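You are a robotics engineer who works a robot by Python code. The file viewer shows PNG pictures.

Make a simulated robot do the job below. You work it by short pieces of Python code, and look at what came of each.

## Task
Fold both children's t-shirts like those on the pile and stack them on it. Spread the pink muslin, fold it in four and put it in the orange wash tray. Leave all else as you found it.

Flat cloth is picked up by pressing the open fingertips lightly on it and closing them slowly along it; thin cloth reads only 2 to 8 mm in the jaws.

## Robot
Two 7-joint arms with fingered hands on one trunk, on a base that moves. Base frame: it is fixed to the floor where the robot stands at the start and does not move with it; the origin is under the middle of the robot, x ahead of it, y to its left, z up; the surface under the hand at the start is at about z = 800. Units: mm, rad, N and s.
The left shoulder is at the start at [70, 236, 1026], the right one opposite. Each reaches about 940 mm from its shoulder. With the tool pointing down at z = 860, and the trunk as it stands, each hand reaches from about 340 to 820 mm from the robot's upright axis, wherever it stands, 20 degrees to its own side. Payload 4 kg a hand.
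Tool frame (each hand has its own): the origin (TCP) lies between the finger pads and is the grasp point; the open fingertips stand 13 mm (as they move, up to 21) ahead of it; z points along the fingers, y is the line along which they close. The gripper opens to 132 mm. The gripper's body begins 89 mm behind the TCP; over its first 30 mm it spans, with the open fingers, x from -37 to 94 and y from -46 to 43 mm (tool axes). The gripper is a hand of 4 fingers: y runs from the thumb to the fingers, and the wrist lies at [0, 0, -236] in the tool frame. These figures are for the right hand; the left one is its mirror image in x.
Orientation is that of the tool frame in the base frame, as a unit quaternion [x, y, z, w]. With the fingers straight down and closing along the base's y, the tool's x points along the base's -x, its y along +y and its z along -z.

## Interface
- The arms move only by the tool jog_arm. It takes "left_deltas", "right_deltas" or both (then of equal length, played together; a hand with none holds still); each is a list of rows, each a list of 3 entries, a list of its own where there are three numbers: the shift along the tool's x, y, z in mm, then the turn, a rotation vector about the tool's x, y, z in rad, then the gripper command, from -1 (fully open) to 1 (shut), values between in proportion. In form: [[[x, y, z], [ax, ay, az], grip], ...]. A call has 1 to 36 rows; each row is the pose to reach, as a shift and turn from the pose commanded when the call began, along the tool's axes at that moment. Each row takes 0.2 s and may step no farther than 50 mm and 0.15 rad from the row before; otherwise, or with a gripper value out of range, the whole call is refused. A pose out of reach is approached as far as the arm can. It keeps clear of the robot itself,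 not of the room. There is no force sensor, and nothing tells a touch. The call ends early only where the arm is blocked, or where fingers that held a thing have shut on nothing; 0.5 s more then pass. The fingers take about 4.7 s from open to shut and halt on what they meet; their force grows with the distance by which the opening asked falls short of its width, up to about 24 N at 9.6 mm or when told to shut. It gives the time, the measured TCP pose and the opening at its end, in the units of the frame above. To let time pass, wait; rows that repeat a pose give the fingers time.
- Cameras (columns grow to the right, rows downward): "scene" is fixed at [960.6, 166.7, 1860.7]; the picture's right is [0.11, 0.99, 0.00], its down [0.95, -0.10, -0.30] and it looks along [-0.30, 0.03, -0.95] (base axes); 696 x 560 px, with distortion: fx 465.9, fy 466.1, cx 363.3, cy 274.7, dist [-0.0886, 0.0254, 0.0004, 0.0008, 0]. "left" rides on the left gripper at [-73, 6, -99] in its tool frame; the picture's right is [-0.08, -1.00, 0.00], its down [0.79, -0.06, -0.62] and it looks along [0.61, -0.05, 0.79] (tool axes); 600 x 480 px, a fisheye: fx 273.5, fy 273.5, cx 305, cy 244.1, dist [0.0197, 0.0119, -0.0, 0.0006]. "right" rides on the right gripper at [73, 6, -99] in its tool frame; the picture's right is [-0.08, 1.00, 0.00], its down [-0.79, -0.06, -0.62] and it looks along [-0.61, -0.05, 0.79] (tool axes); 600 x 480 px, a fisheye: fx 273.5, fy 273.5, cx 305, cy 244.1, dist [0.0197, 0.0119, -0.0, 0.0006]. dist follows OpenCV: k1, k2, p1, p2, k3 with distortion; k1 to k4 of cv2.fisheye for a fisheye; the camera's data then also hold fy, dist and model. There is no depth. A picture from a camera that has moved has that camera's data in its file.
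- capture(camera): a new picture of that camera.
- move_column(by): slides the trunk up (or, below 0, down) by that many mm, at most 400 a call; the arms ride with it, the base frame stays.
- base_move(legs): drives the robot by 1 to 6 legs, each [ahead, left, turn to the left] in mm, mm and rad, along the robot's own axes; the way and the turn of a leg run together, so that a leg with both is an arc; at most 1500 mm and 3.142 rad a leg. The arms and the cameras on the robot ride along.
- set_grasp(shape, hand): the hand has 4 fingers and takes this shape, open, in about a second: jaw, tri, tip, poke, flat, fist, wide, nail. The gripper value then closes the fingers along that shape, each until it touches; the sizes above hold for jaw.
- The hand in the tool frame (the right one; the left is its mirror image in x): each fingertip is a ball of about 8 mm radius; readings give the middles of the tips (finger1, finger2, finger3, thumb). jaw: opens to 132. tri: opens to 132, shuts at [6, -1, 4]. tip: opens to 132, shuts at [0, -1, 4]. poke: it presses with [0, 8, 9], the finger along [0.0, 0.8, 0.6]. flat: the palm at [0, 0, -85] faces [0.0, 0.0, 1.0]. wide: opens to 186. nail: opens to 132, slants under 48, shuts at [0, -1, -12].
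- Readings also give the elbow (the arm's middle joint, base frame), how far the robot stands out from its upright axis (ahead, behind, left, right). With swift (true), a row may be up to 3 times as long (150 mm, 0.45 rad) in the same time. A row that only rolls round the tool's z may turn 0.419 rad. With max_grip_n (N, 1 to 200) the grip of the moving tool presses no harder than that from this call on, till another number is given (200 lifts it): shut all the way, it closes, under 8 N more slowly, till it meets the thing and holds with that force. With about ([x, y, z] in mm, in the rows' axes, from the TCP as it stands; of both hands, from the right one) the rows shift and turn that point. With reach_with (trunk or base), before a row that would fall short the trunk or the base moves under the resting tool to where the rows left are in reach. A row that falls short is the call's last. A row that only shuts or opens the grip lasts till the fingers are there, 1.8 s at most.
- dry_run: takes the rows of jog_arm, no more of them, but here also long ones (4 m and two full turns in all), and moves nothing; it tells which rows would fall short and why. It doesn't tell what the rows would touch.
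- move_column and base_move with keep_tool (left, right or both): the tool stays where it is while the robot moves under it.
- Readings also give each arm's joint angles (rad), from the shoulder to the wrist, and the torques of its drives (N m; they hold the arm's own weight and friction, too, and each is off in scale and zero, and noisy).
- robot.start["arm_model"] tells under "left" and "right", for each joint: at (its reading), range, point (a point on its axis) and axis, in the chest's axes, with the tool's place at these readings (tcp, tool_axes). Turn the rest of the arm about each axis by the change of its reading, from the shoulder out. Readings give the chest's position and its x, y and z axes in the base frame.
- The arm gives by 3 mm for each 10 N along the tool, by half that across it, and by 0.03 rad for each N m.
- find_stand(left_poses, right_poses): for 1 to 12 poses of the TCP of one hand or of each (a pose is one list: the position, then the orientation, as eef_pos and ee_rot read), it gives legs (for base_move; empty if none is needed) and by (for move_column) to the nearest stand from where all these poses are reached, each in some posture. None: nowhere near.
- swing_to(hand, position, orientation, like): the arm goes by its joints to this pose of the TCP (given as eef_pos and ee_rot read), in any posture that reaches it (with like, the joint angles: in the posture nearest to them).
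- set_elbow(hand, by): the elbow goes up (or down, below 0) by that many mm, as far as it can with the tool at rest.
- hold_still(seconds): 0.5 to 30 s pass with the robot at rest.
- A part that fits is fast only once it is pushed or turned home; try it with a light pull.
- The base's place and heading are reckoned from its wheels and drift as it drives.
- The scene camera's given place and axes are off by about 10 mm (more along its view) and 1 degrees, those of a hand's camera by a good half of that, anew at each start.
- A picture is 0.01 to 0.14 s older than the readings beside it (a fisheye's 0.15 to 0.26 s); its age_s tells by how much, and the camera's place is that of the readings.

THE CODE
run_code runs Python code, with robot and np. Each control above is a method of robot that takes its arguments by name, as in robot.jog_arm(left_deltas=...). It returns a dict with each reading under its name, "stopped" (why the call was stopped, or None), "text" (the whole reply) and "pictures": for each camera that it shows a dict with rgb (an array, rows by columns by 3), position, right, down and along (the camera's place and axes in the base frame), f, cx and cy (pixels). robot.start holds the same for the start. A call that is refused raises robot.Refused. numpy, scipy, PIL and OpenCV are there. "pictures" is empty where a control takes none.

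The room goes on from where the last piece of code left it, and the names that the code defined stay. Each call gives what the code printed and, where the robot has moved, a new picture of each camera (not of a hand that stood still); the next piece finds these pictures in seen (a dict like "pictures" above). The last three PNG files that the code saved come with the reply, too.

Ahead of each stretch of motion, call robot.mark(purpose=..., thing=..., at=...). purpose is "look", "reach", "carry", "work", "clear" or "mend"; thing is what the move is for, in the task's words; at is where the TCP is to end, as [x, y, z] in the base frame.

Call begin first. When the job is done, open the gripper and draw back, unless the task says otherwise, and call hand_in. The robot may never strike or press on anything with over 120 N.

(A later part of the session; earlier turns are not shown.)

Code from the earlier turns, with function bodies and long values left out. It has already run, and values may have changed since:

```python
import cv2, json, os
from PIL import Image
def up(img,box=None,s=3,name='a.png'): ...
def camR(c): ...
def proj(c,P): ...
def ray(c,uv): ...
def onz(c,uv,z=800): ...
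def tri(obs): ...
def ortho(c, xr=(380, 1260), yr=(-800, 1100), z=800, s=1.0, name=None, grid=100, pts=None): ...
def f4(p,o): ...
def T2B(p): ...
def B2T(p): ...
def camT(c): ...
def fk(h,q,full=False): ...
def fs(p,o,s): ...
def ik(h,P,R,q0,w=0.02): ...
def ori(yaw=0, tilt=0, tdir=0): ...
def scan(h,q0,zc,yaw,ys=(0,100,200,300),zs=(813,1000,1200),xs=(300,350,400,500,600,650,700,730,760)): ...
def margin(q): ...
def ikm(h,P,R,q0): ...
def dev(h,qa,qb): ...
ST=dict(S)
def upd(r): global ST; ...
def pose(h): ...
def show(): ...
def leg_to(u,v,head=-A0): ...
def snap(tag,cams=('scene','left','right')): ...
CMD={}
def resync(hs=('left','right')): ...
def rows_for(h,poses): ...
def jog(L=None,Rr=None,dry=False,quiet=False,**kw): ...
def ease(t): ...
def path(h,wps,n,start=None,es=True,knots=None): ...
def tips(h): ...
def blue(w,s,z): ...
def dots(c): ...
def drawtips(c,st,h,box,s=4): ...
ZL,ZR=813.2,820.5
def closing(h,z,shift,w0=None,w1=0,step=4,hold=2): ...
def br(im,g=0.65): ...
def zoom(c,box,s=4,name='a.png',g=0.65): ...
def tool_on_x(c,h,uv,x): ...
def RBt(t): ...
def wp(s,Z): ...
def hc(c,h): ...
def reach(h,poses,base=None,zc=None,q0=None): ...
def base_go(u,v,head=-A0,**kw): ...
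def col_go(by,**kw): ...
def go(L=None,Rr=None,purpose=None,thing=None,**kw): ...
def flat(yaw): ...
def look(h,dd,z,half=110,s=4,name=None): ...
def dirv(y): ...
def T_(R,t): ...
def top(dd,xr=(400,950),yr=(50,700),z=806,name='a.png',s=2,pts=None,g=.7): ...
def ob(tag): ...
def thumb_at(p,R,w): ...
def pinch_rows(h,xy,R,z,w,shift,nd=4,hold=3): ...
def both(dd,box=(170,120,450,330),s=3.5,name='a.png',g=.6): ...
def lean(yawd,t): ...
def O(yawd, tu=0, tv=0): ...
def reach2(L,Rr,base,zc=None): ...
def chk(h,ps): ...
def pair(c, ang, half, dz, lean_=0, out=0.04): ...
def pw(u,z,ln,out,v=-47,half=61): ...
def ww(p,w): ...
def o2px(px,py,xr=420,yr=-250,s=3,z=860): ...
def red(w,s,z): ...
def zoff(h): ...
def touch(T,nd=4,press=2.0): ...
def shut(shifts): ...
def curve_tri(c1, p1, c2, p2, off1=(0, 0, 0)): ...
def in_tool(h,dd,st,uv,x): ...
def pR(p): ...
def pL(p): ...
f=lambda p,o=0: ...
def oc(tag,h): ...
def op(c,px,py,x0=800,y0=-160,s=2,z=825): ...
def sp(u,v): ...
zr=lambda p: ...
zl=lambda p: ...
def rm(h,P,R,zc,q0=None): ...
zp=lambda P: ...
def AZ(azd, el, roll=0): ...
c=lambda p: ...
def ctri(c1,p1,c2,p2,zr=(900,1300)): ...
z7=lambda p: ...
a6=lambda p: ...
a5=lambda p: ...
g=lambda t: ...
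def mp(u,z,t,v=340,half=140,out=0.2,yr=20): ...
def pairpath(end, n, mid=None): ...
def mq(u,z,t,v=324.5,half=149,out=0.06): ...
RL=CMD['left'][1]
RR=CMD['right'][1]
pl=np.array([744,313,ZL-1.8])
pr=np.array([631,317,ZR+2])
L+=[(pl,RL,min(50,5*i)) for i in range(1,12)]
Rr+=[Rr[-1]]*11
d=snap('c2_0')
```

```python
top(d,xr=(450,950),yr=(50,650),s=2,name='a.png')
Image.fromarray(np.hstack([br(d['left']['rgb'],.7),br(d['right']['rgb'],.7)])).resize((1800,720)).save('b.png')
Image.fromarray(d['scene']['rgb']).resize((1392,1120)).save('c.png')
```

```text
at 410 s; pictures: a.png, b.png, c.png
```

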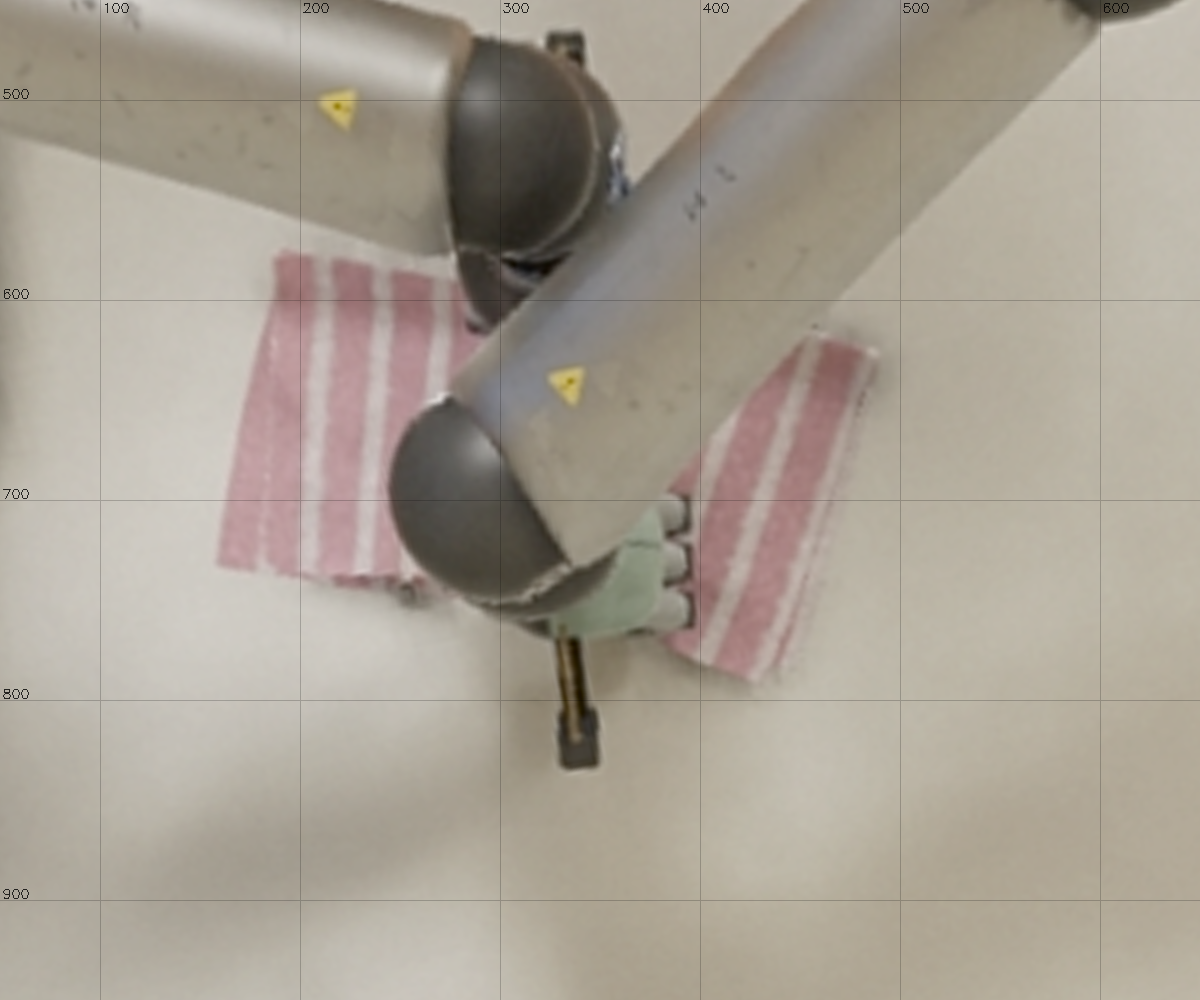

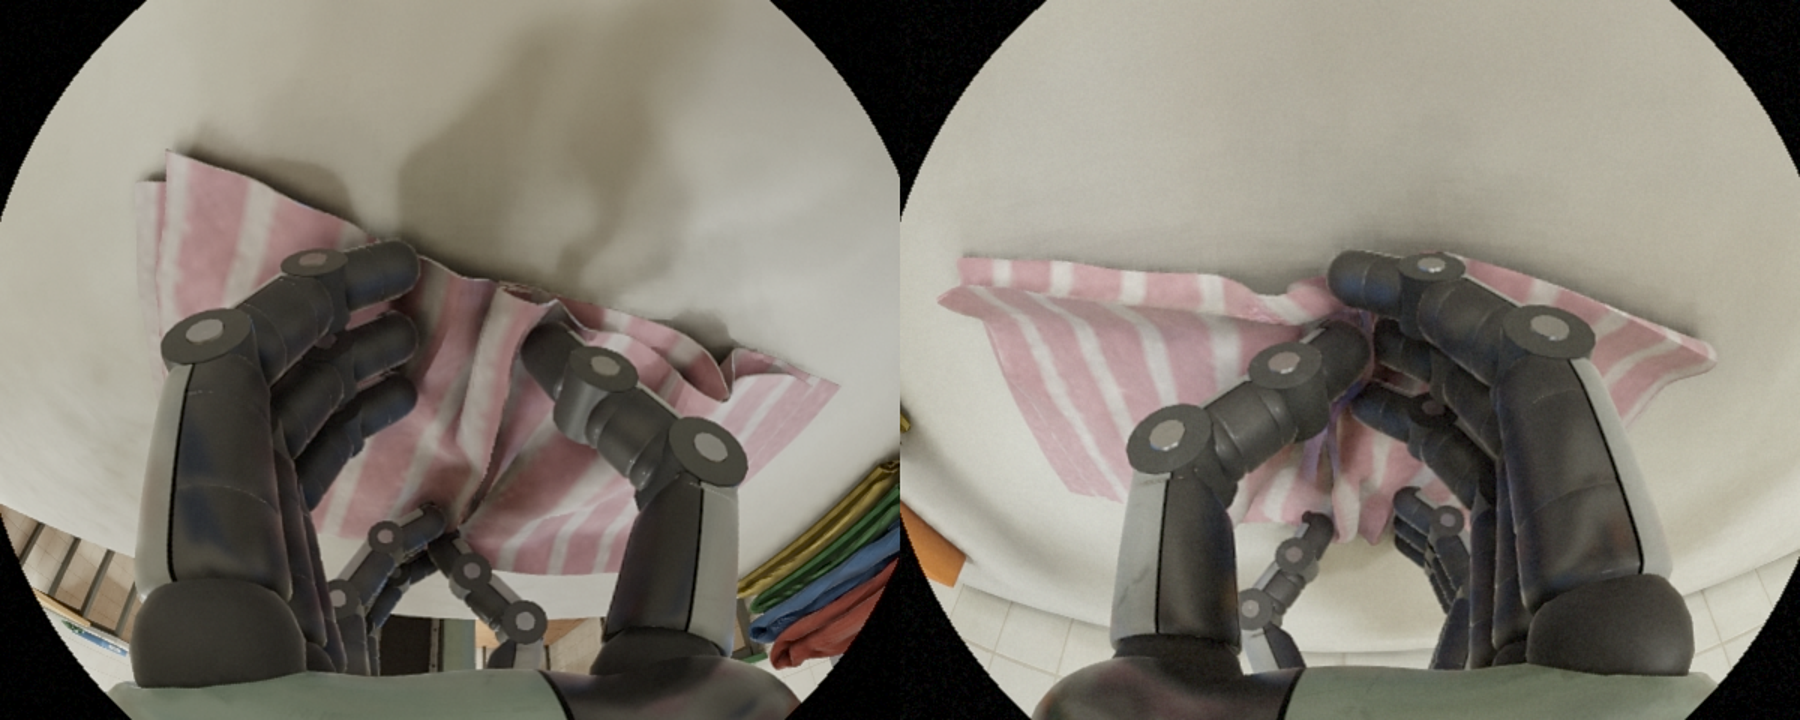

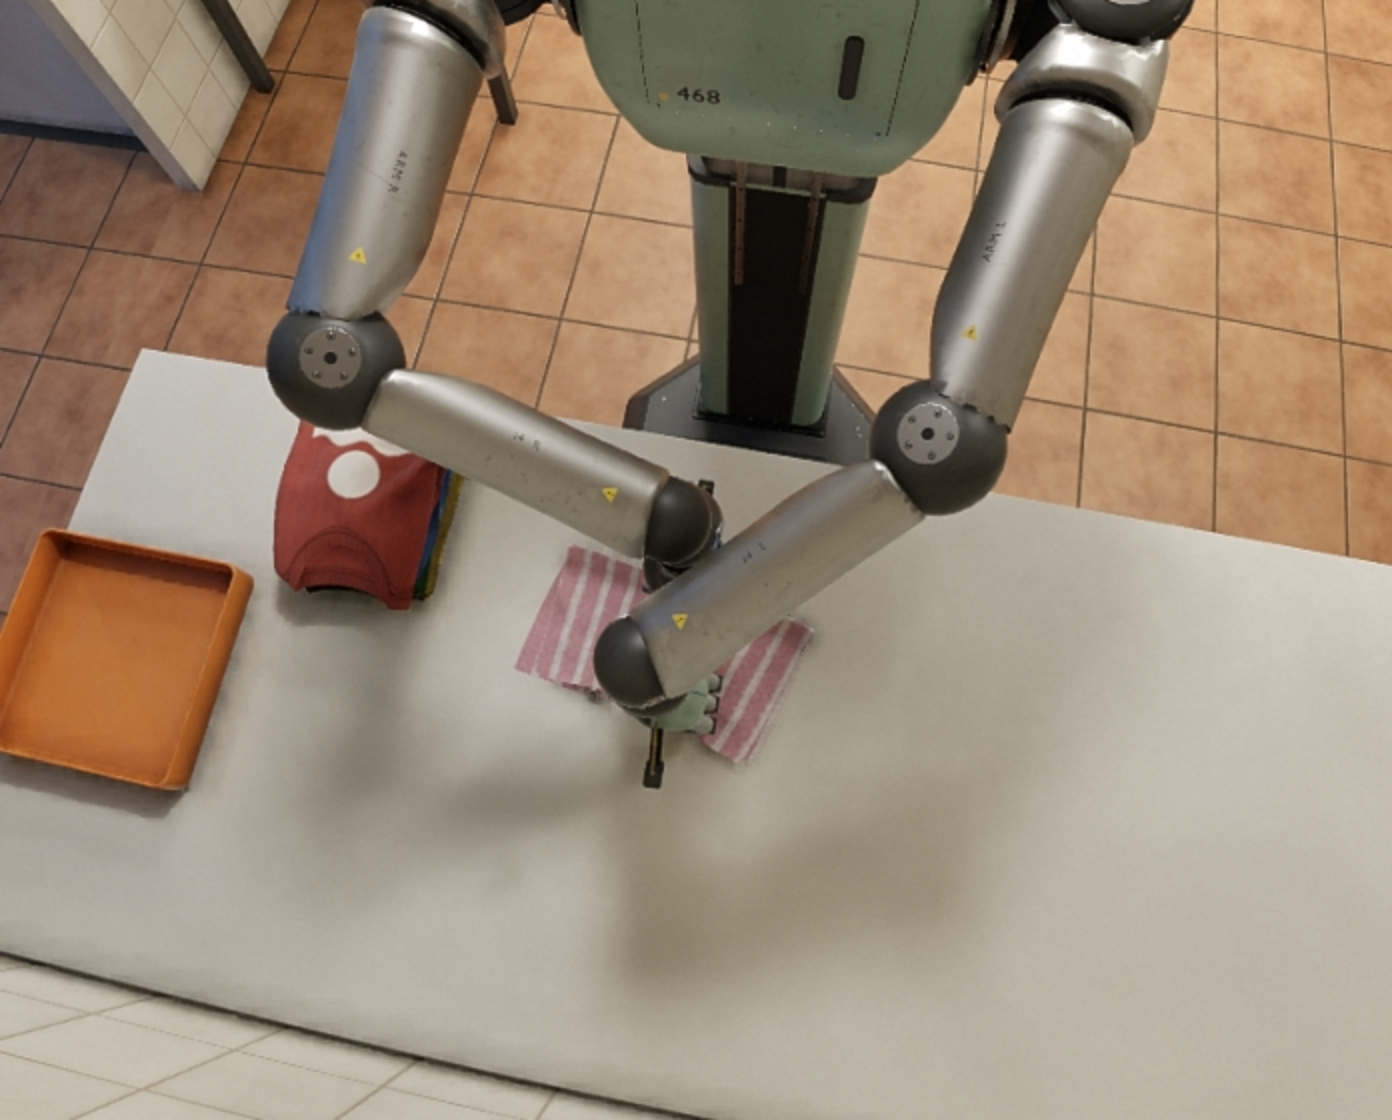

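```python
ortho({**hc(d['right'],'right'),'rgb':br(d['right']['rgb'])},xr=(560,800),yr=(330,570),z=812,s=4,name='a.png',grid=20)
zoom(d['right'],(400,150,600,330),5,'b.png')
top(d,xr=(560,820),yr=(360,560),s=5,name='c.png')
```

```text
at 410 s; pictures: a.png, b.png, c.png
```

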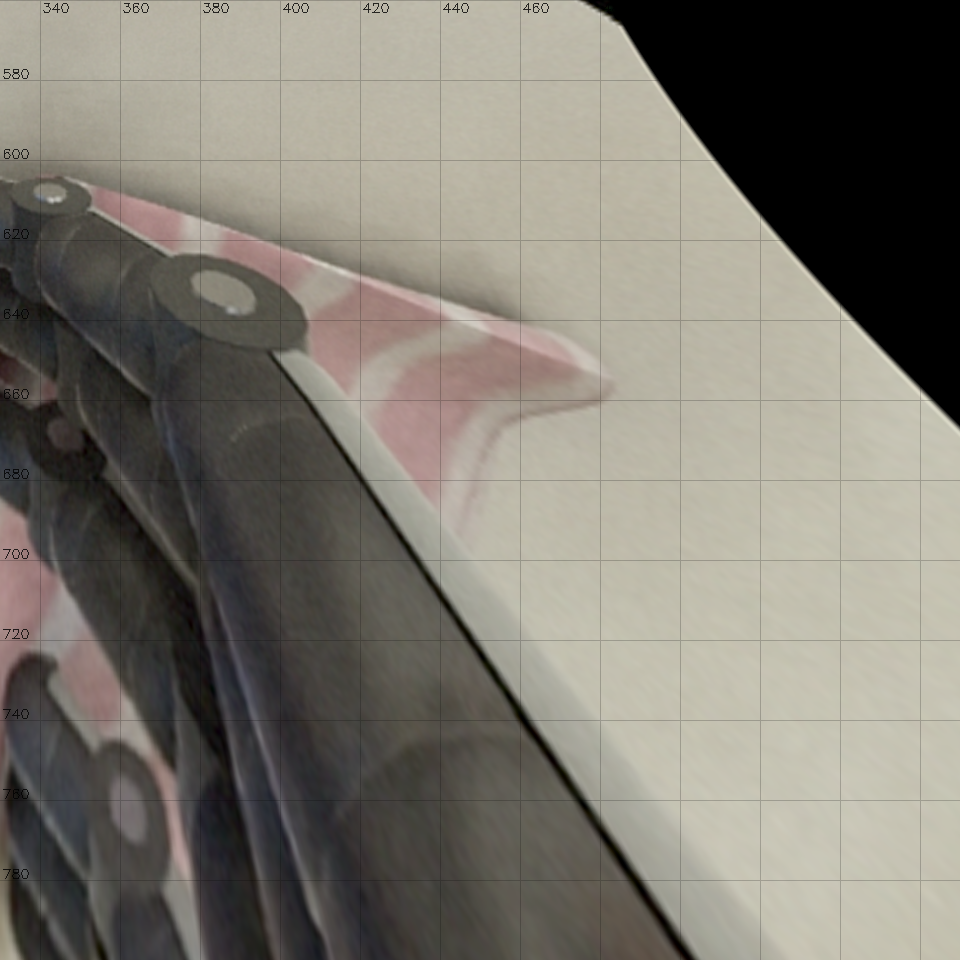

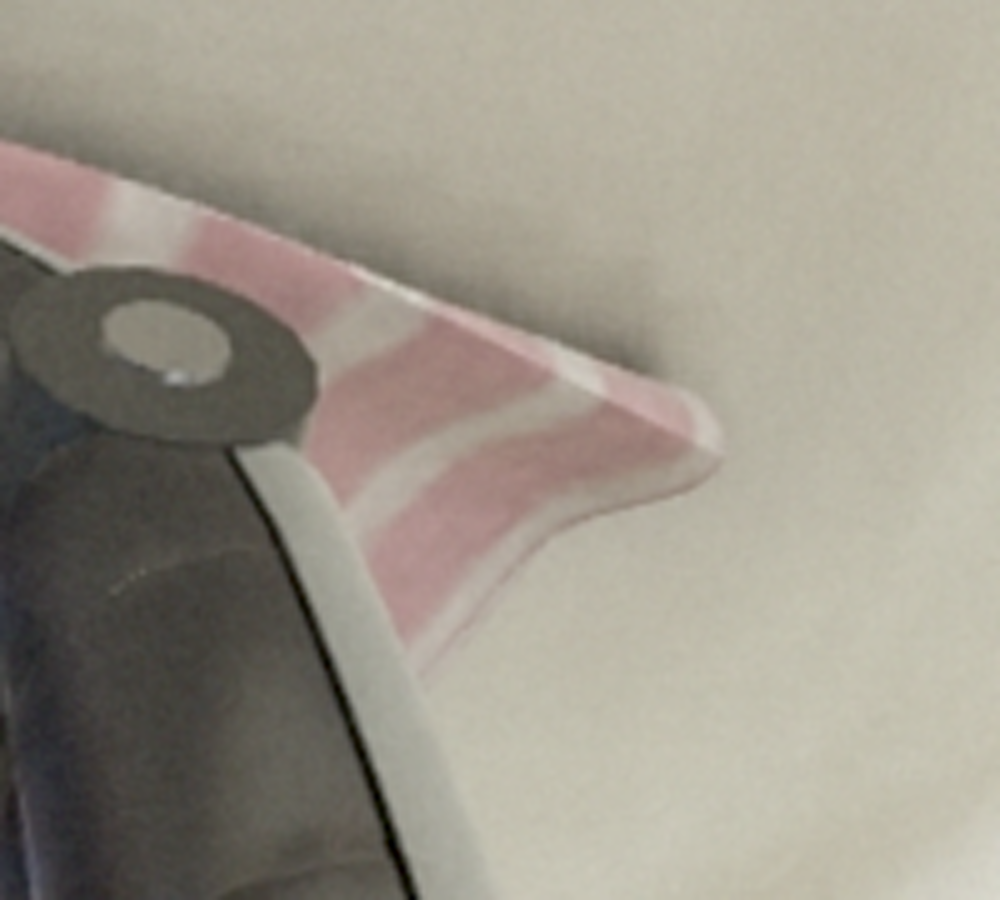

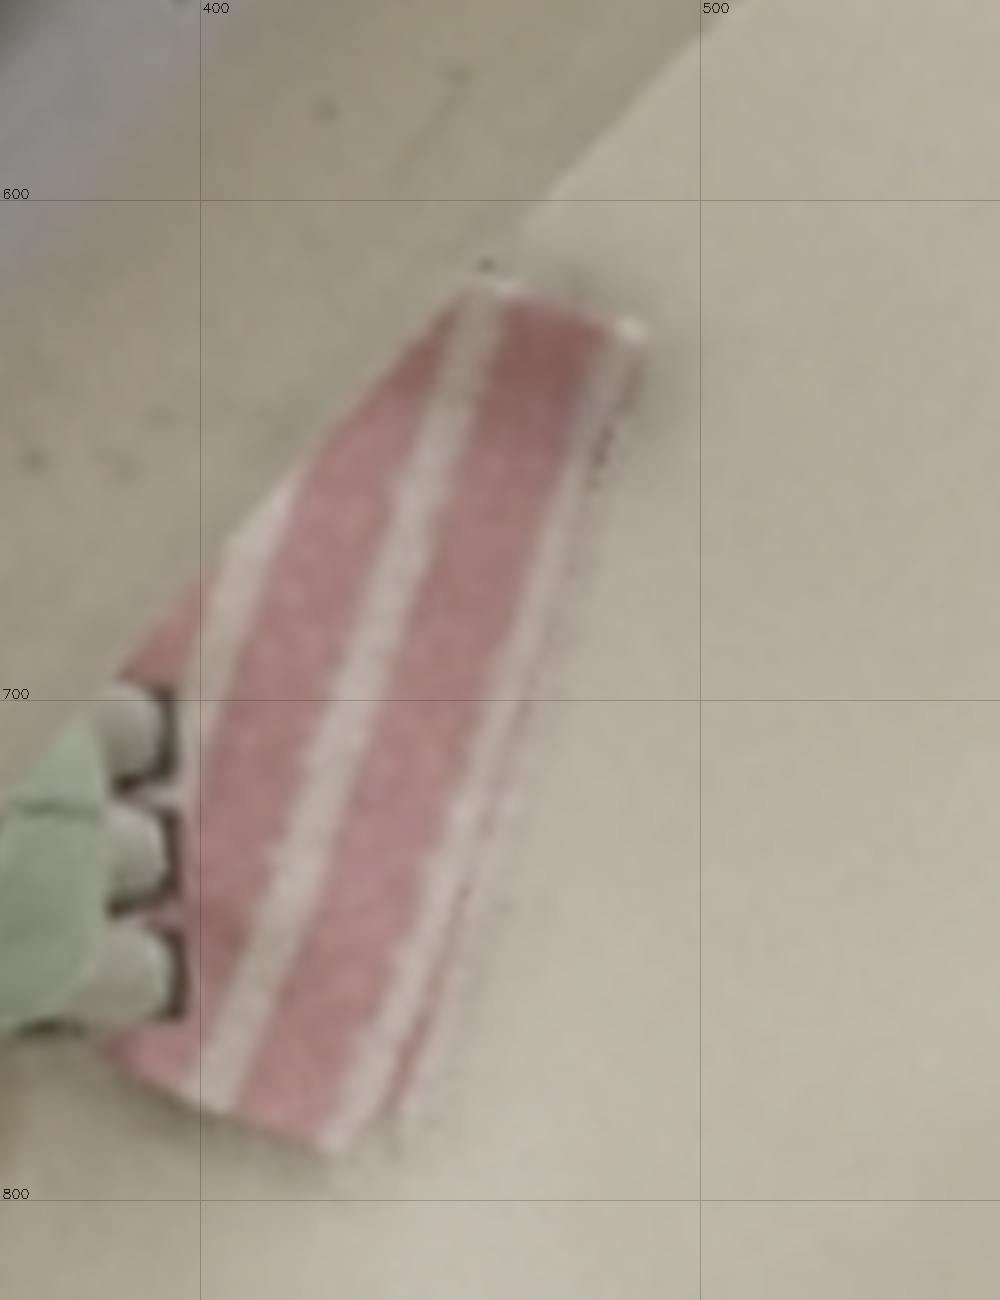

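```python
RLs=O(180,0,1.15)
reach('left',[((744,325,860),O(100,0,0.05)),((700,470,930),O(140,0,0.6)),((650,575,935),RLs),((645,430,915),RLs)])
Rc=O(120,0,0)
reach('right',[((631,317,860),O(91)),((640,445,862),Rc),((640,445,820),Rc),((640,400,1090),O(180,0,0)),((640,400,1090),O(180,-0.3,0))])
L=path('left',[((744,315,850),O(93,0,0.0),50),((705,460,930),O(135,0,0.55),65),((650,590,940),RLs,80)],24,knots=[0,0.2,0.6,1])
P0,R0=CMD['right']
Rr=[(P0,R0,w) for w in (6,12,19,26,33,40)]
Rr+=path('right',[((631,318,858),O(93),44),((634,380,872),O(106),44),((640,450,866),Rc,44)],18,start=Rr[-1],knots=[0,0.33,0.67,1])
reach2(L[3::4],Rr[3::4],B2T([*ST['robot x, y, heading'][:2],0])[:2])
jog(L,Rr,dry=True)
```

```text
left [(0.0, 0.37), (0.0, 0.57), (0.0, 0.74), (0.0, 0.81)]
right [(0.0, 0.36), (0.0, 0.23), (0.0, 0.22), (0.0, 0.38), (0.0, 0.35)]
 left e0.0 m0.31 j7 -2.0 right e0.0 m0.36 j7 1.4 gap 92.0
 left e0.0 m0.40 j7 -1.8 right e0.0 m0.36 j7 1.4 gap 117.0
 left e0.0 m0.51 j7 -1.6 right e0.0 m0.36 j7 1.4 gap 154.0
 left e0.0 m0.59 j7 -1.5 right e0.0 m0.35 j7 1.3 gap 190.0
 left e0.0 m0.66 j7 -1.3 right e0.0 m0.31 j7 1.1 gap 195.0
 left e0.0 m0.72 j7 -1.2 right e0.0 m0.21 j7 0.9 gap 195.0
every row is in reach
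left fingertips at the last pose, as now bent (base frame): [[772.0, 393.0, 918.0], [770.0, 383.0, 939.0], [767.0, 374.0, 959.0], [814.0, 372.0, 939.0]]
right fingertips at the last pose, as now bent (base frame): [[719.0, 246.0, 864.0], [739.0, 261.0, 861.0], [763.0, 260.0, 863.0], [743.0, 245.0, 866.0]]
at 410 s; pictures: scene, left
```

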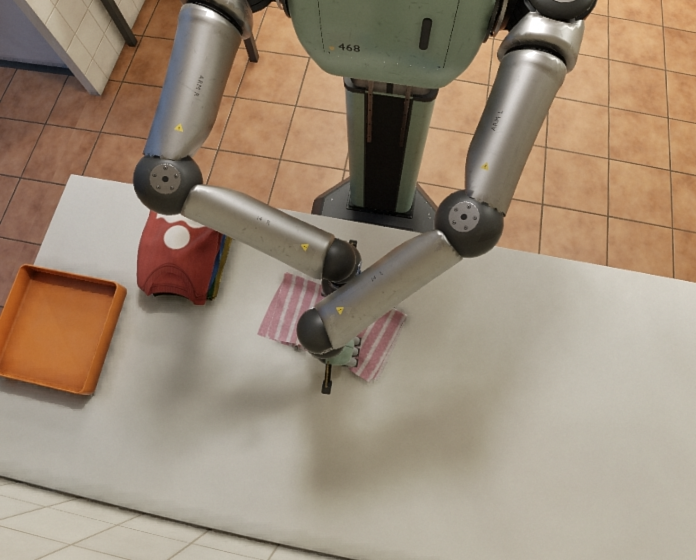

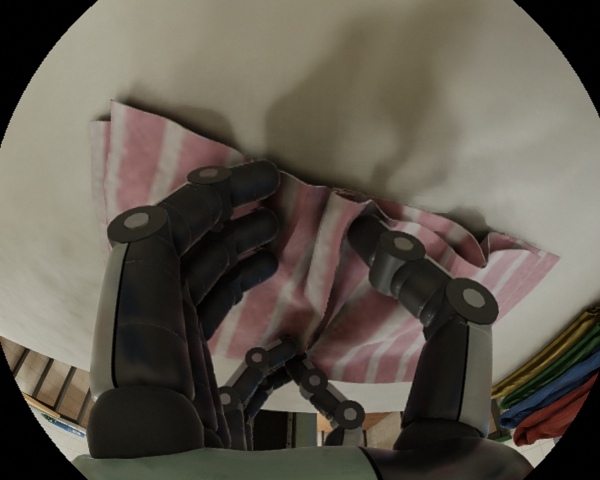

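```python
go(L,Rr,'reach','pink muslin')
d=snap('c2_1')
top(d,xr=(500,860),yr=(100,600),s=2.5,name='a.png')
look('right',d,812,half=110,s=4,name='b.png')
Image.fromarray(np.hstack([br(d['left']['rgb'],.7),br(d['right']['rgb'],.7)])).resize((1800,720)).save('c.png')
```

```text
left [649.7 590.6 940.9] off [-0.3  0.6  0.9] [ 0.003 -0.002 -0.006] w 79.2 q [ 0.72  1.14 -1.16  1.47 -0.89  0.84 -1.3 ] tq [12.4 10.3  9.8  1.1  0.5  1.  -0. ]
right [639.8 451.4 865.7] off [-0.2  1.4 -0.3] [-0.002 -0.001 -0.005] w 43.6 q [ 1.4  -0.15 -1.92  1.3  -1.22 -0.09  0.96] tq [19.1 -2.4  7.9  0.3  0.1  0.2 -0.1]
at 416 s; pictures: scene, right, left, a.png, b.png, c.png
```

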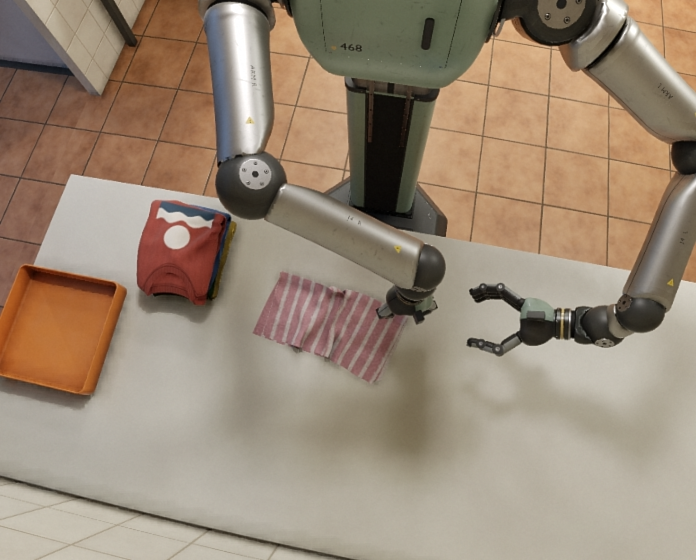

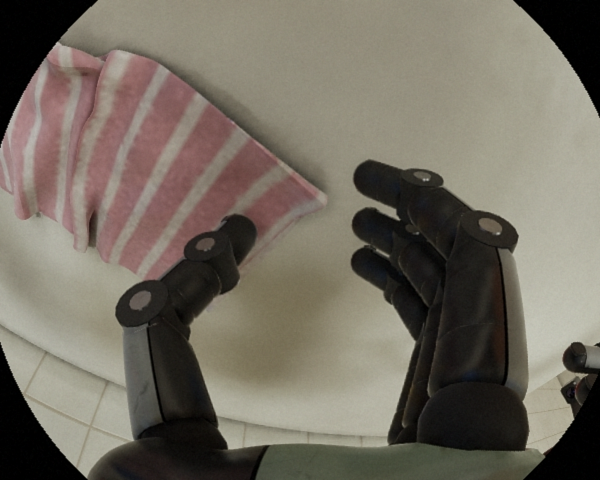

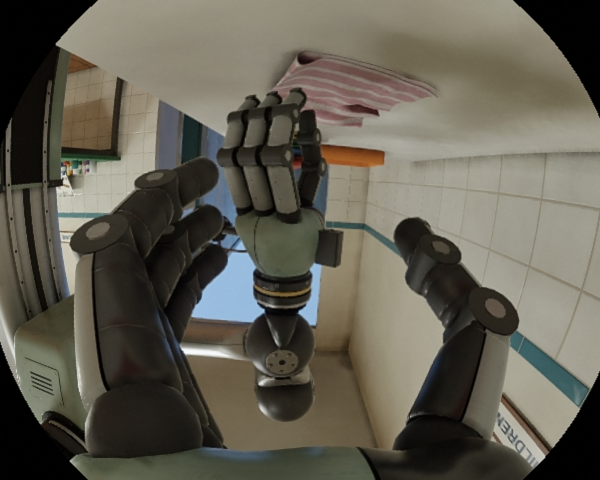

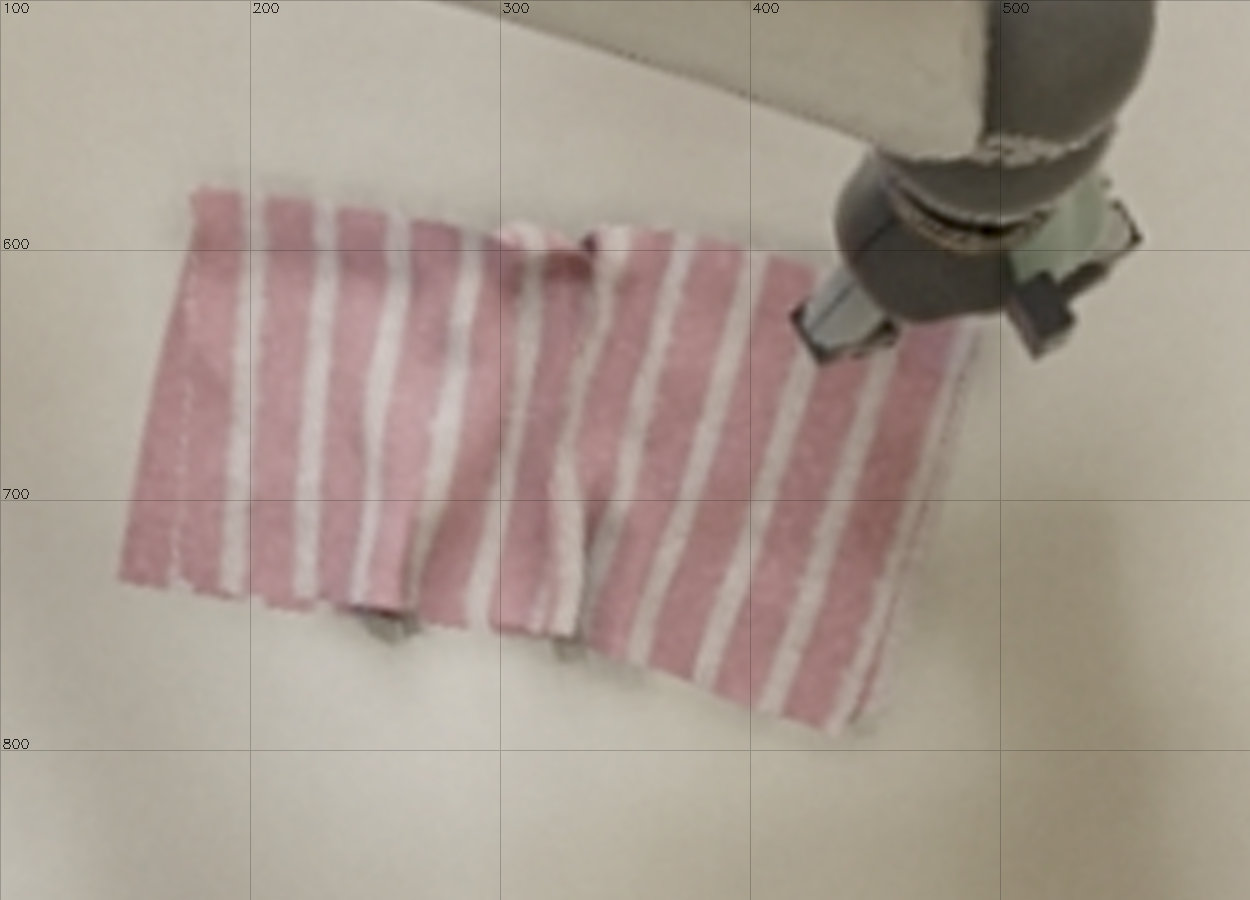

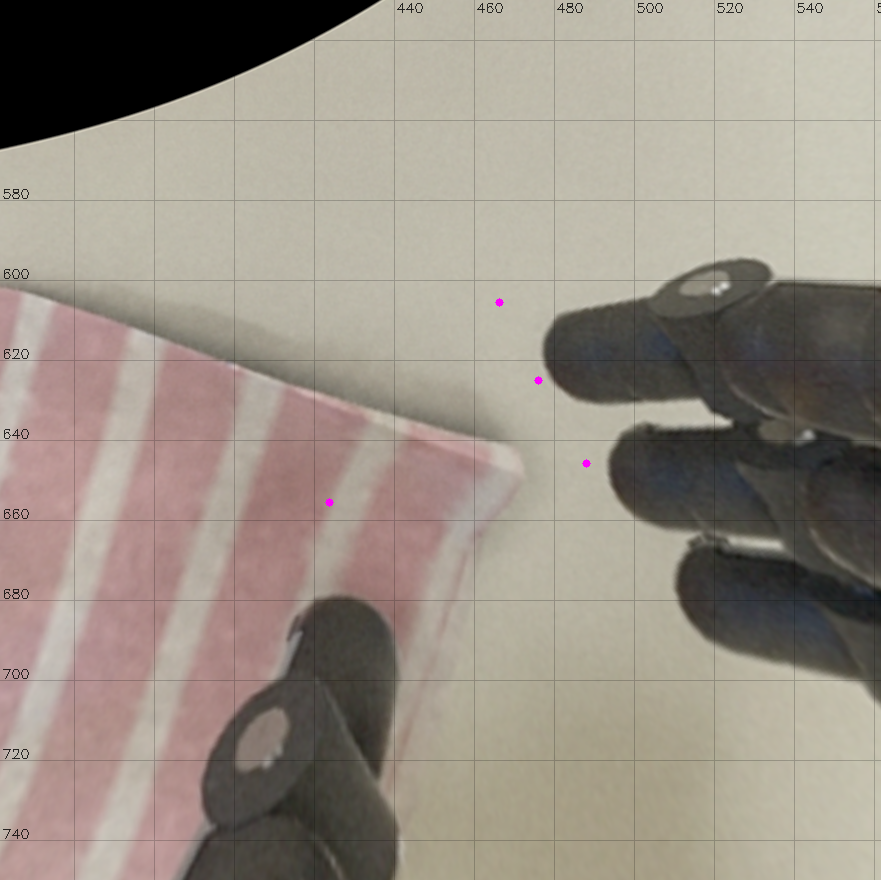

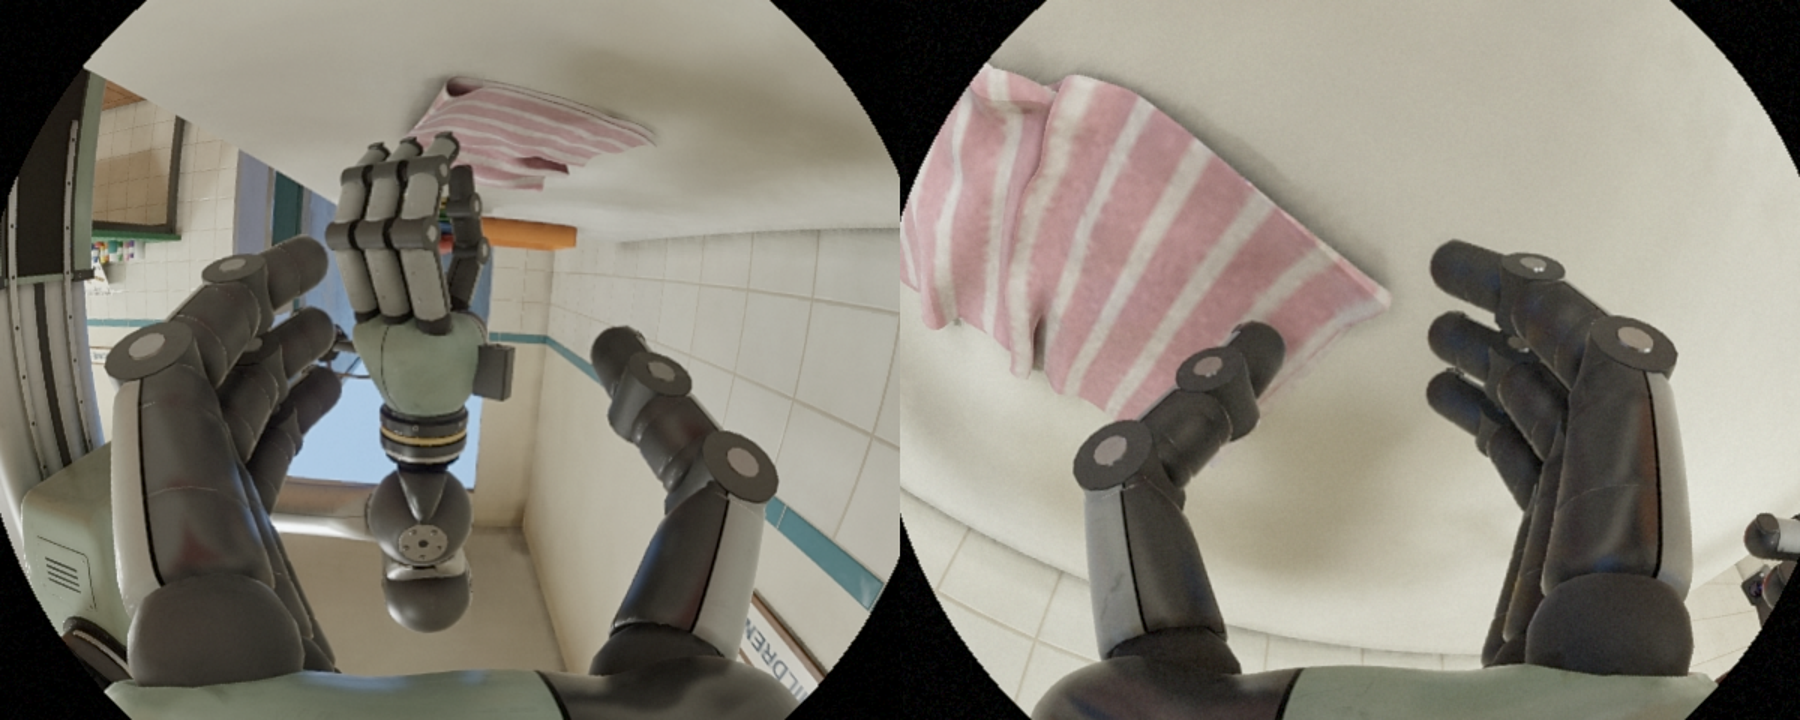

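```python
im=d['left']['rgb'][30:140,260:460][::-1,::-1]
Image.fromarray(cv2.resize(br(im,.6),None,fx=7,fy=7,interpolation=cv2.INTER_CUBIC)).save('a.png')
cl=hc(d['left'],'left'); print(cl['position'])
# picture of the plane through the short edge
e=np.array([np.cos(np.radians(-15)),np.sin(np.radians(-15)),0]); p0=np.array([640,461,0.])
S,Z=np.meshgrid(np.arange(-30,190,1/6),np.arange(850,780,-1/6)); P=p0+S[...,None]*e+Z[...,None]*np.array([0,0,1.])
uv=proj(cl,P.reshape(-1,3)); im=cv2.remap(br(d['left']['rgb'],.6),uv[:,0].reshape(S.shape).astype('f4'),uv[:,1].reshape(S.shape).astype('f4'),cv2.INTER_CUBIC)
for s in range(-20,190,20): cv2.line(im,((s+30)*6,0),((s+30)*6,12),(0,0,0),1); cv2.putText(im,str(s),((s+30)*6+2,24),0,.45,(0,0,0),1)
for z in range(790,850,10): cv2.line(im,(0,(850-z)*6),(12,(850-z)*6),(0,0,0),1); cv2.putText(im,str(z),(14,(850-z)*6+4),0,.45,(0,0,0),1)
Image.fromarray(im).save('b.png')
```

```text
[643.3964035  711.59309226 916.54771481]
at 416 s; pictures: a.png, b.png
```

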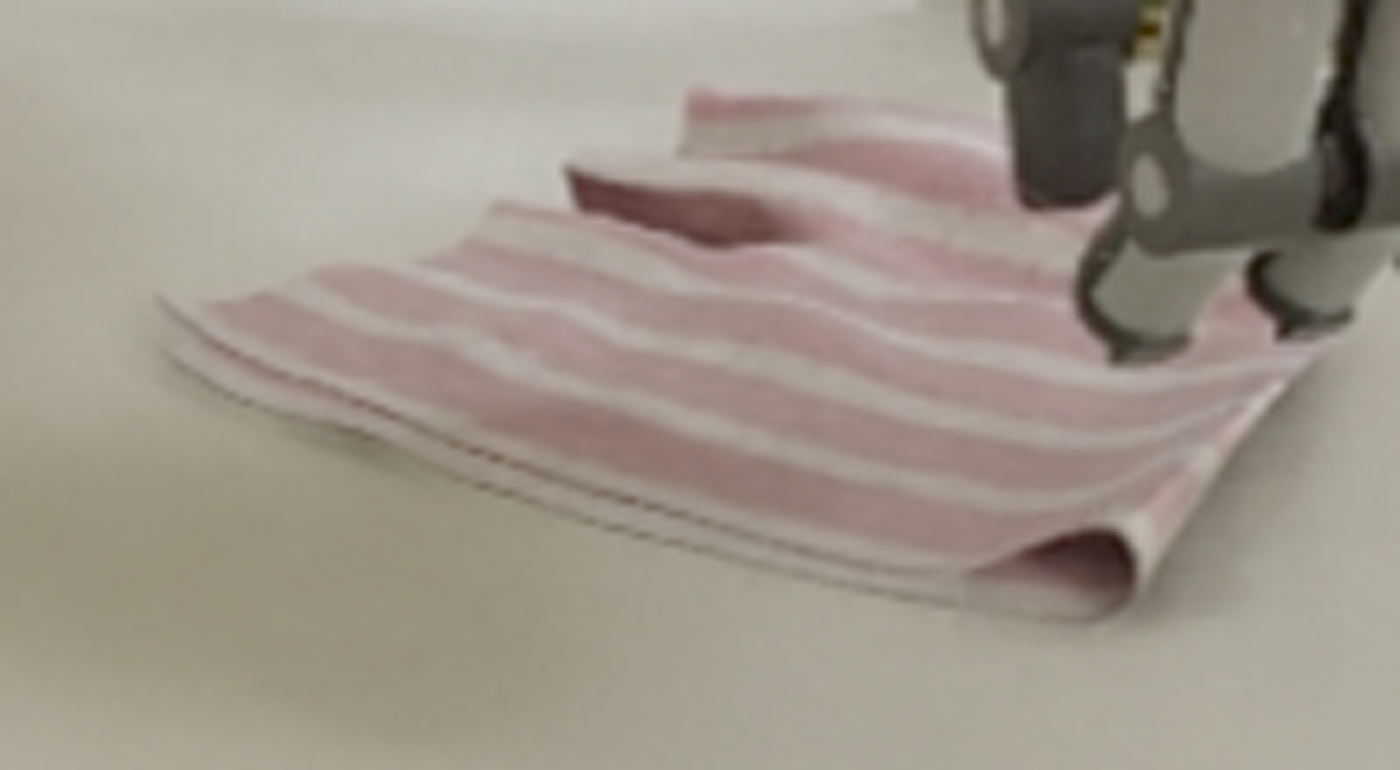

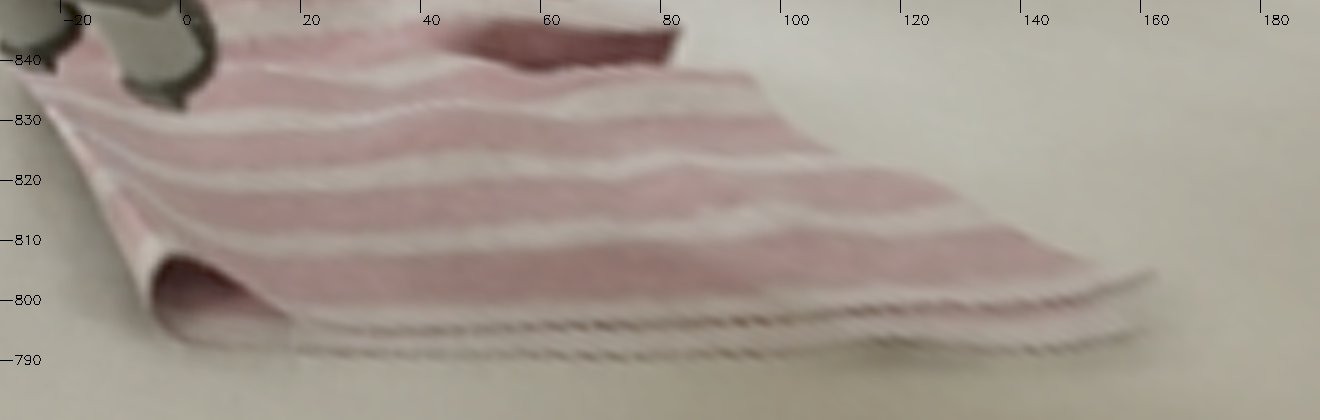

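```python
y=Rc[:2,1]; th=np.array([660,437.]); w=38; P=th+y*(w/2+10); print(P)
robot.mark(purpose='reach',thing='pink muslin',at=T2B([P[0],P[1],ZR]).round(0).tolist())
touch({'right':(P[0],P[1],Rc,w,ZR)},nd=6,press=2.8)
print(tips('right'))
d=snap('c2_2',('right','left'))
look('right',d,810,half=80,s=5,name='b.png')
```

```text
[645.5        462.11473671]
right [646.2 464.1 818.6] off [0.7 1.9 0.6] [-0.003  0.001 -0.005] w 39.6 q [ 1.31 -0.23 -1.98  1.1  -1.14 -0.08  0.86] tq [17.5 -3.7  6.3  0.4  0.1  0.1 -0.1]
press {'right': np.float64(0.9)}
right [646.1 464.1 818.3] off [0.6 2.  3. ] [-0.005 -0.004 -0.005] w 39.6 q [ 1.31 -0.23 -1.99  1.1  -1.14 -0.08  0.87] tq [15.6 -3.3  5.1 -0.1  0.5  0.  -0.1]
press {'right': np.float64(3.3)}
[[ 22.9  27.7   5. ]
 [  0.3  27.2   4.7]
 [-22.3  26.5   6.1]
 [  0.1 -27.5   3. ]]
at 418 s; pictures: scene, right, b.png
```

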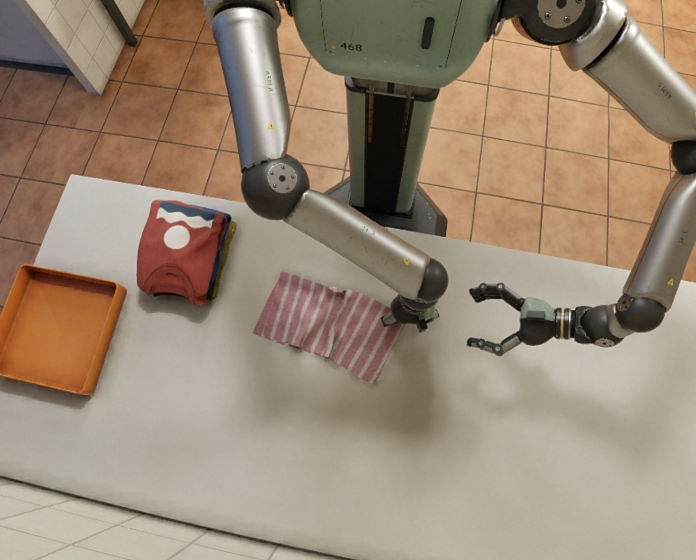

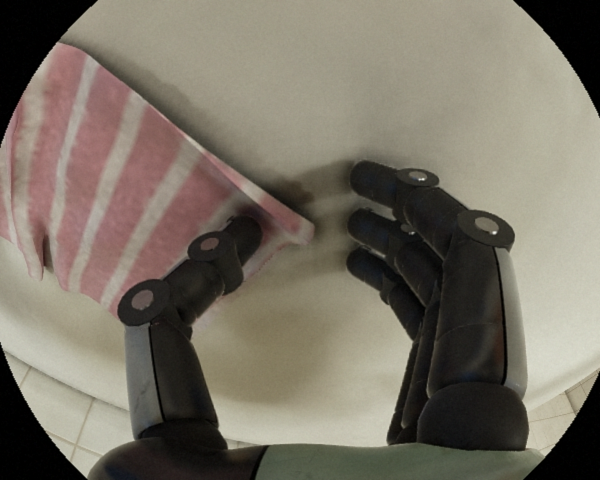

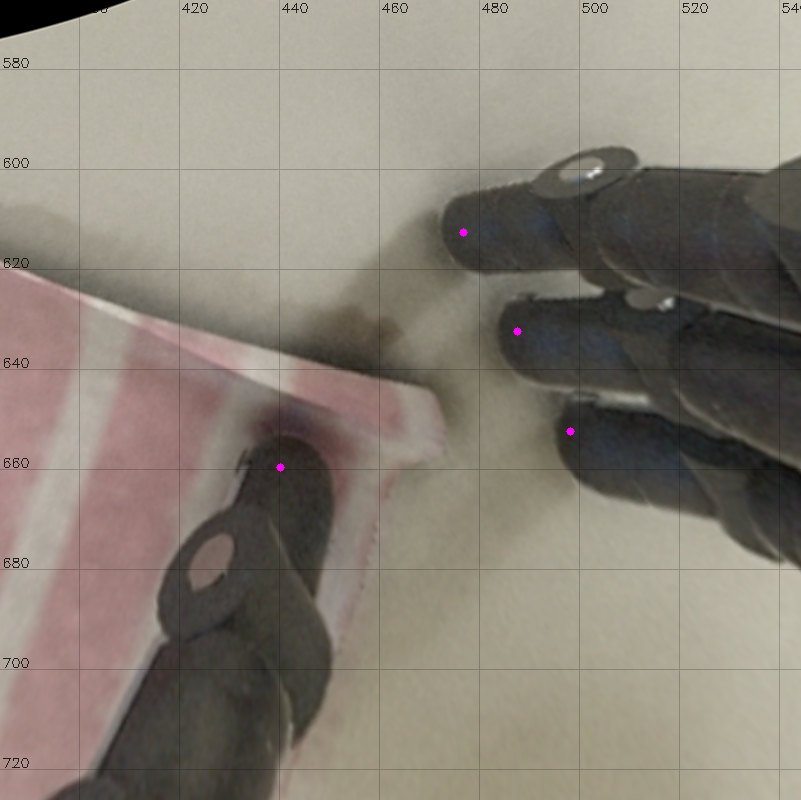

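```python
robot.mark(purpose='work',thing='pink muslin',at=T2B(CMD['right'][0]).round(0).tolist())
shut({'right':-14})
d=snap('c2_3',('right','left'))
zoom(d['right'],(170,120,450,330),4,'a.png',.6)
im=d['left']['rgb'][20:130,260:460][::-1,::-1]
Image.fromarray(cv2.resize(br(im,.6),None,fx=6,fy=6,interpolation=cv2.INTER_CUBIC)).save('b.png')
```

```text
right [652.1 452.9 817.8] off [-0.4  2.9  2.5] [ 0.003 -0.001 -0.003] w 5.0 q [ 1.33 -0.2  -2.01  1.13 -1.12 -0.06  0.87] tq [17.1 -1.5  4.7  0.2 -0.3 -0.2 -0. ]
right [[22.9, 5.2, 1.0], [-0.7, 12.4, 4.6], [-23.4, 3.7, 3.5], [0.3, -4.8, -0.2]]
at 421 s; pictures: scene, right, a.png, b.png
```

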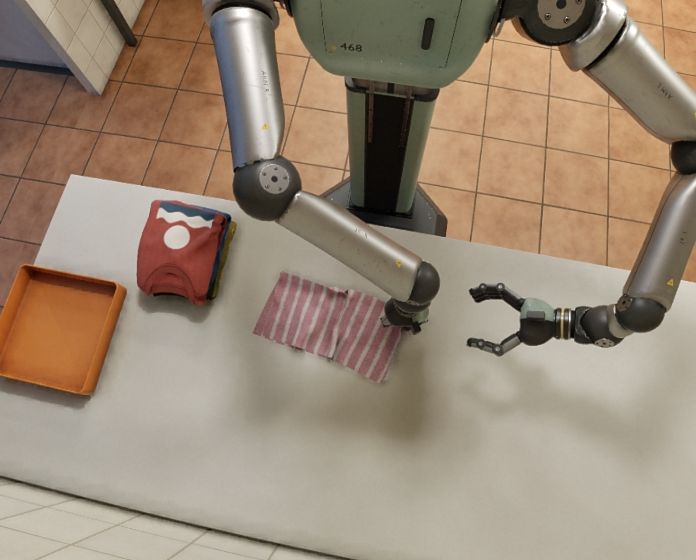

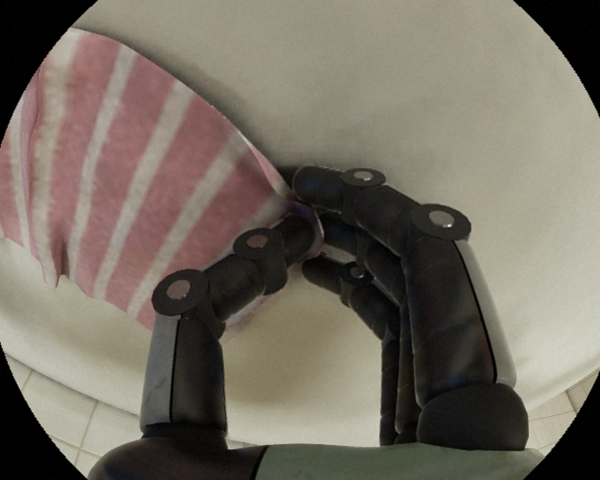

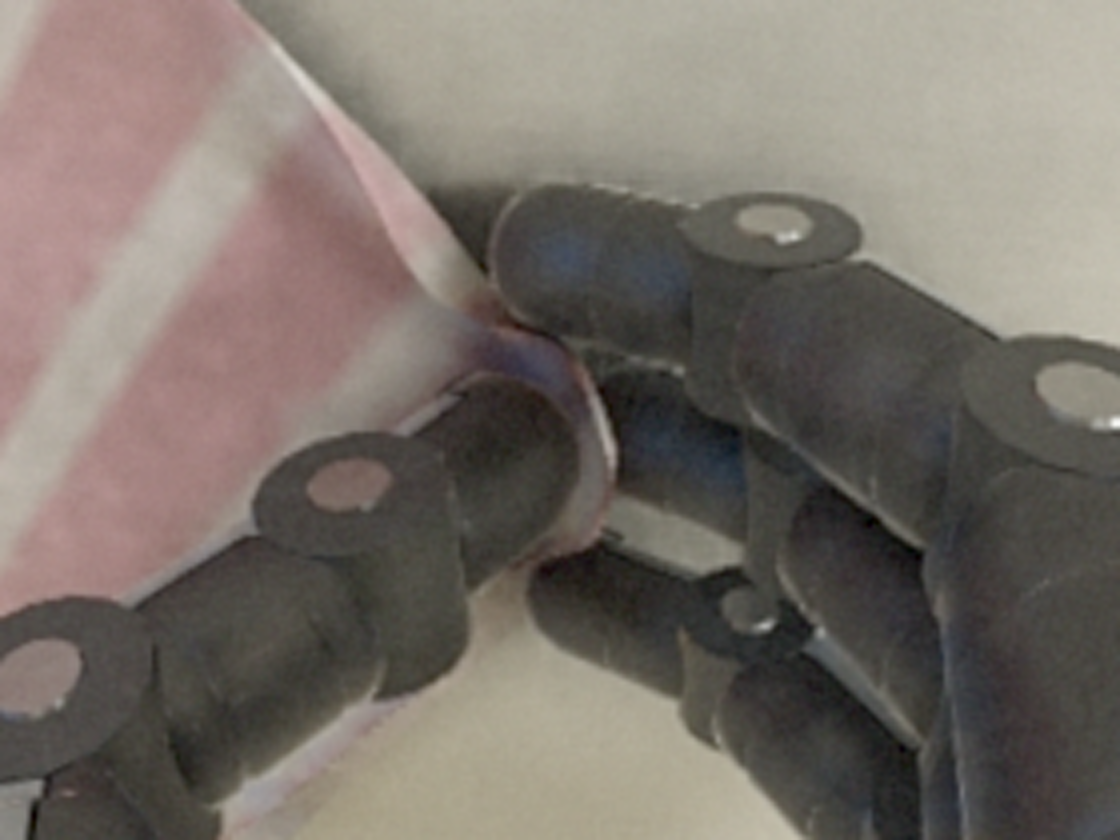

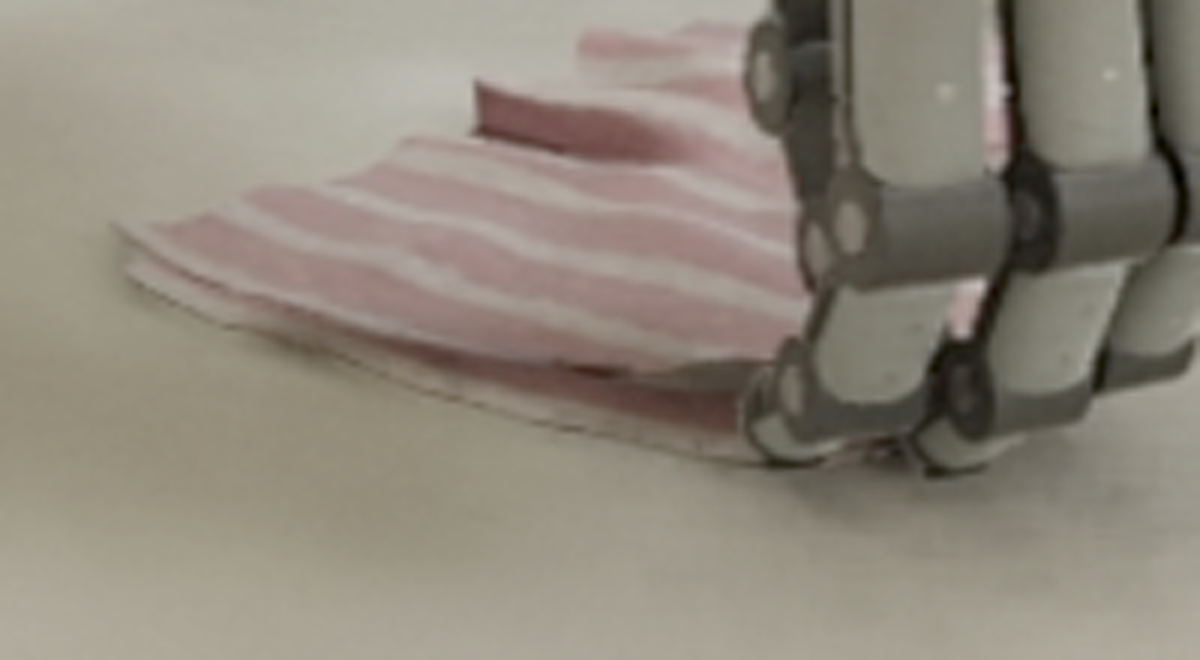

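```python
Rr=path('right',[((654,450,840),O(121),0),((668,435,940),O(150),0),((675,420,1050),O(178),0)],20,knots=[0,0.15,0.58,1])
go(None,Rr,'carry','pink muslin'); print(tips('right').tolist())
d=snap('c2_4')
Image.fromarray(np.hstack([br(d['left']['rgb'],.7)[::-1,::-1],br(d['right']['rgb'],.7)])).resize((1800,720)).save('a.png')
zoom(d['scene'],(260,230,500,420),5,'b.png',.7)
```

```text
right [ 674.9  421.1 1050. ] off [-0.1  1.1  0. ] [-0.002 -0.003 -0.008] w 0.0 q [ 1.89 -0.05 -1.93  1.55 -1.2   0.32  0.09] tq [19.3  1.9  7.6 -2.8 -0.1  0.2 -0. ]
[[22.5, 1.5, 2.3], [0.0, 13.2, 6.0], [-23.1, 1.2, 2.0], [-0.1, -2.9, 1.3]]
at 425 s; pictures: scene, right, a.png, b.png
```

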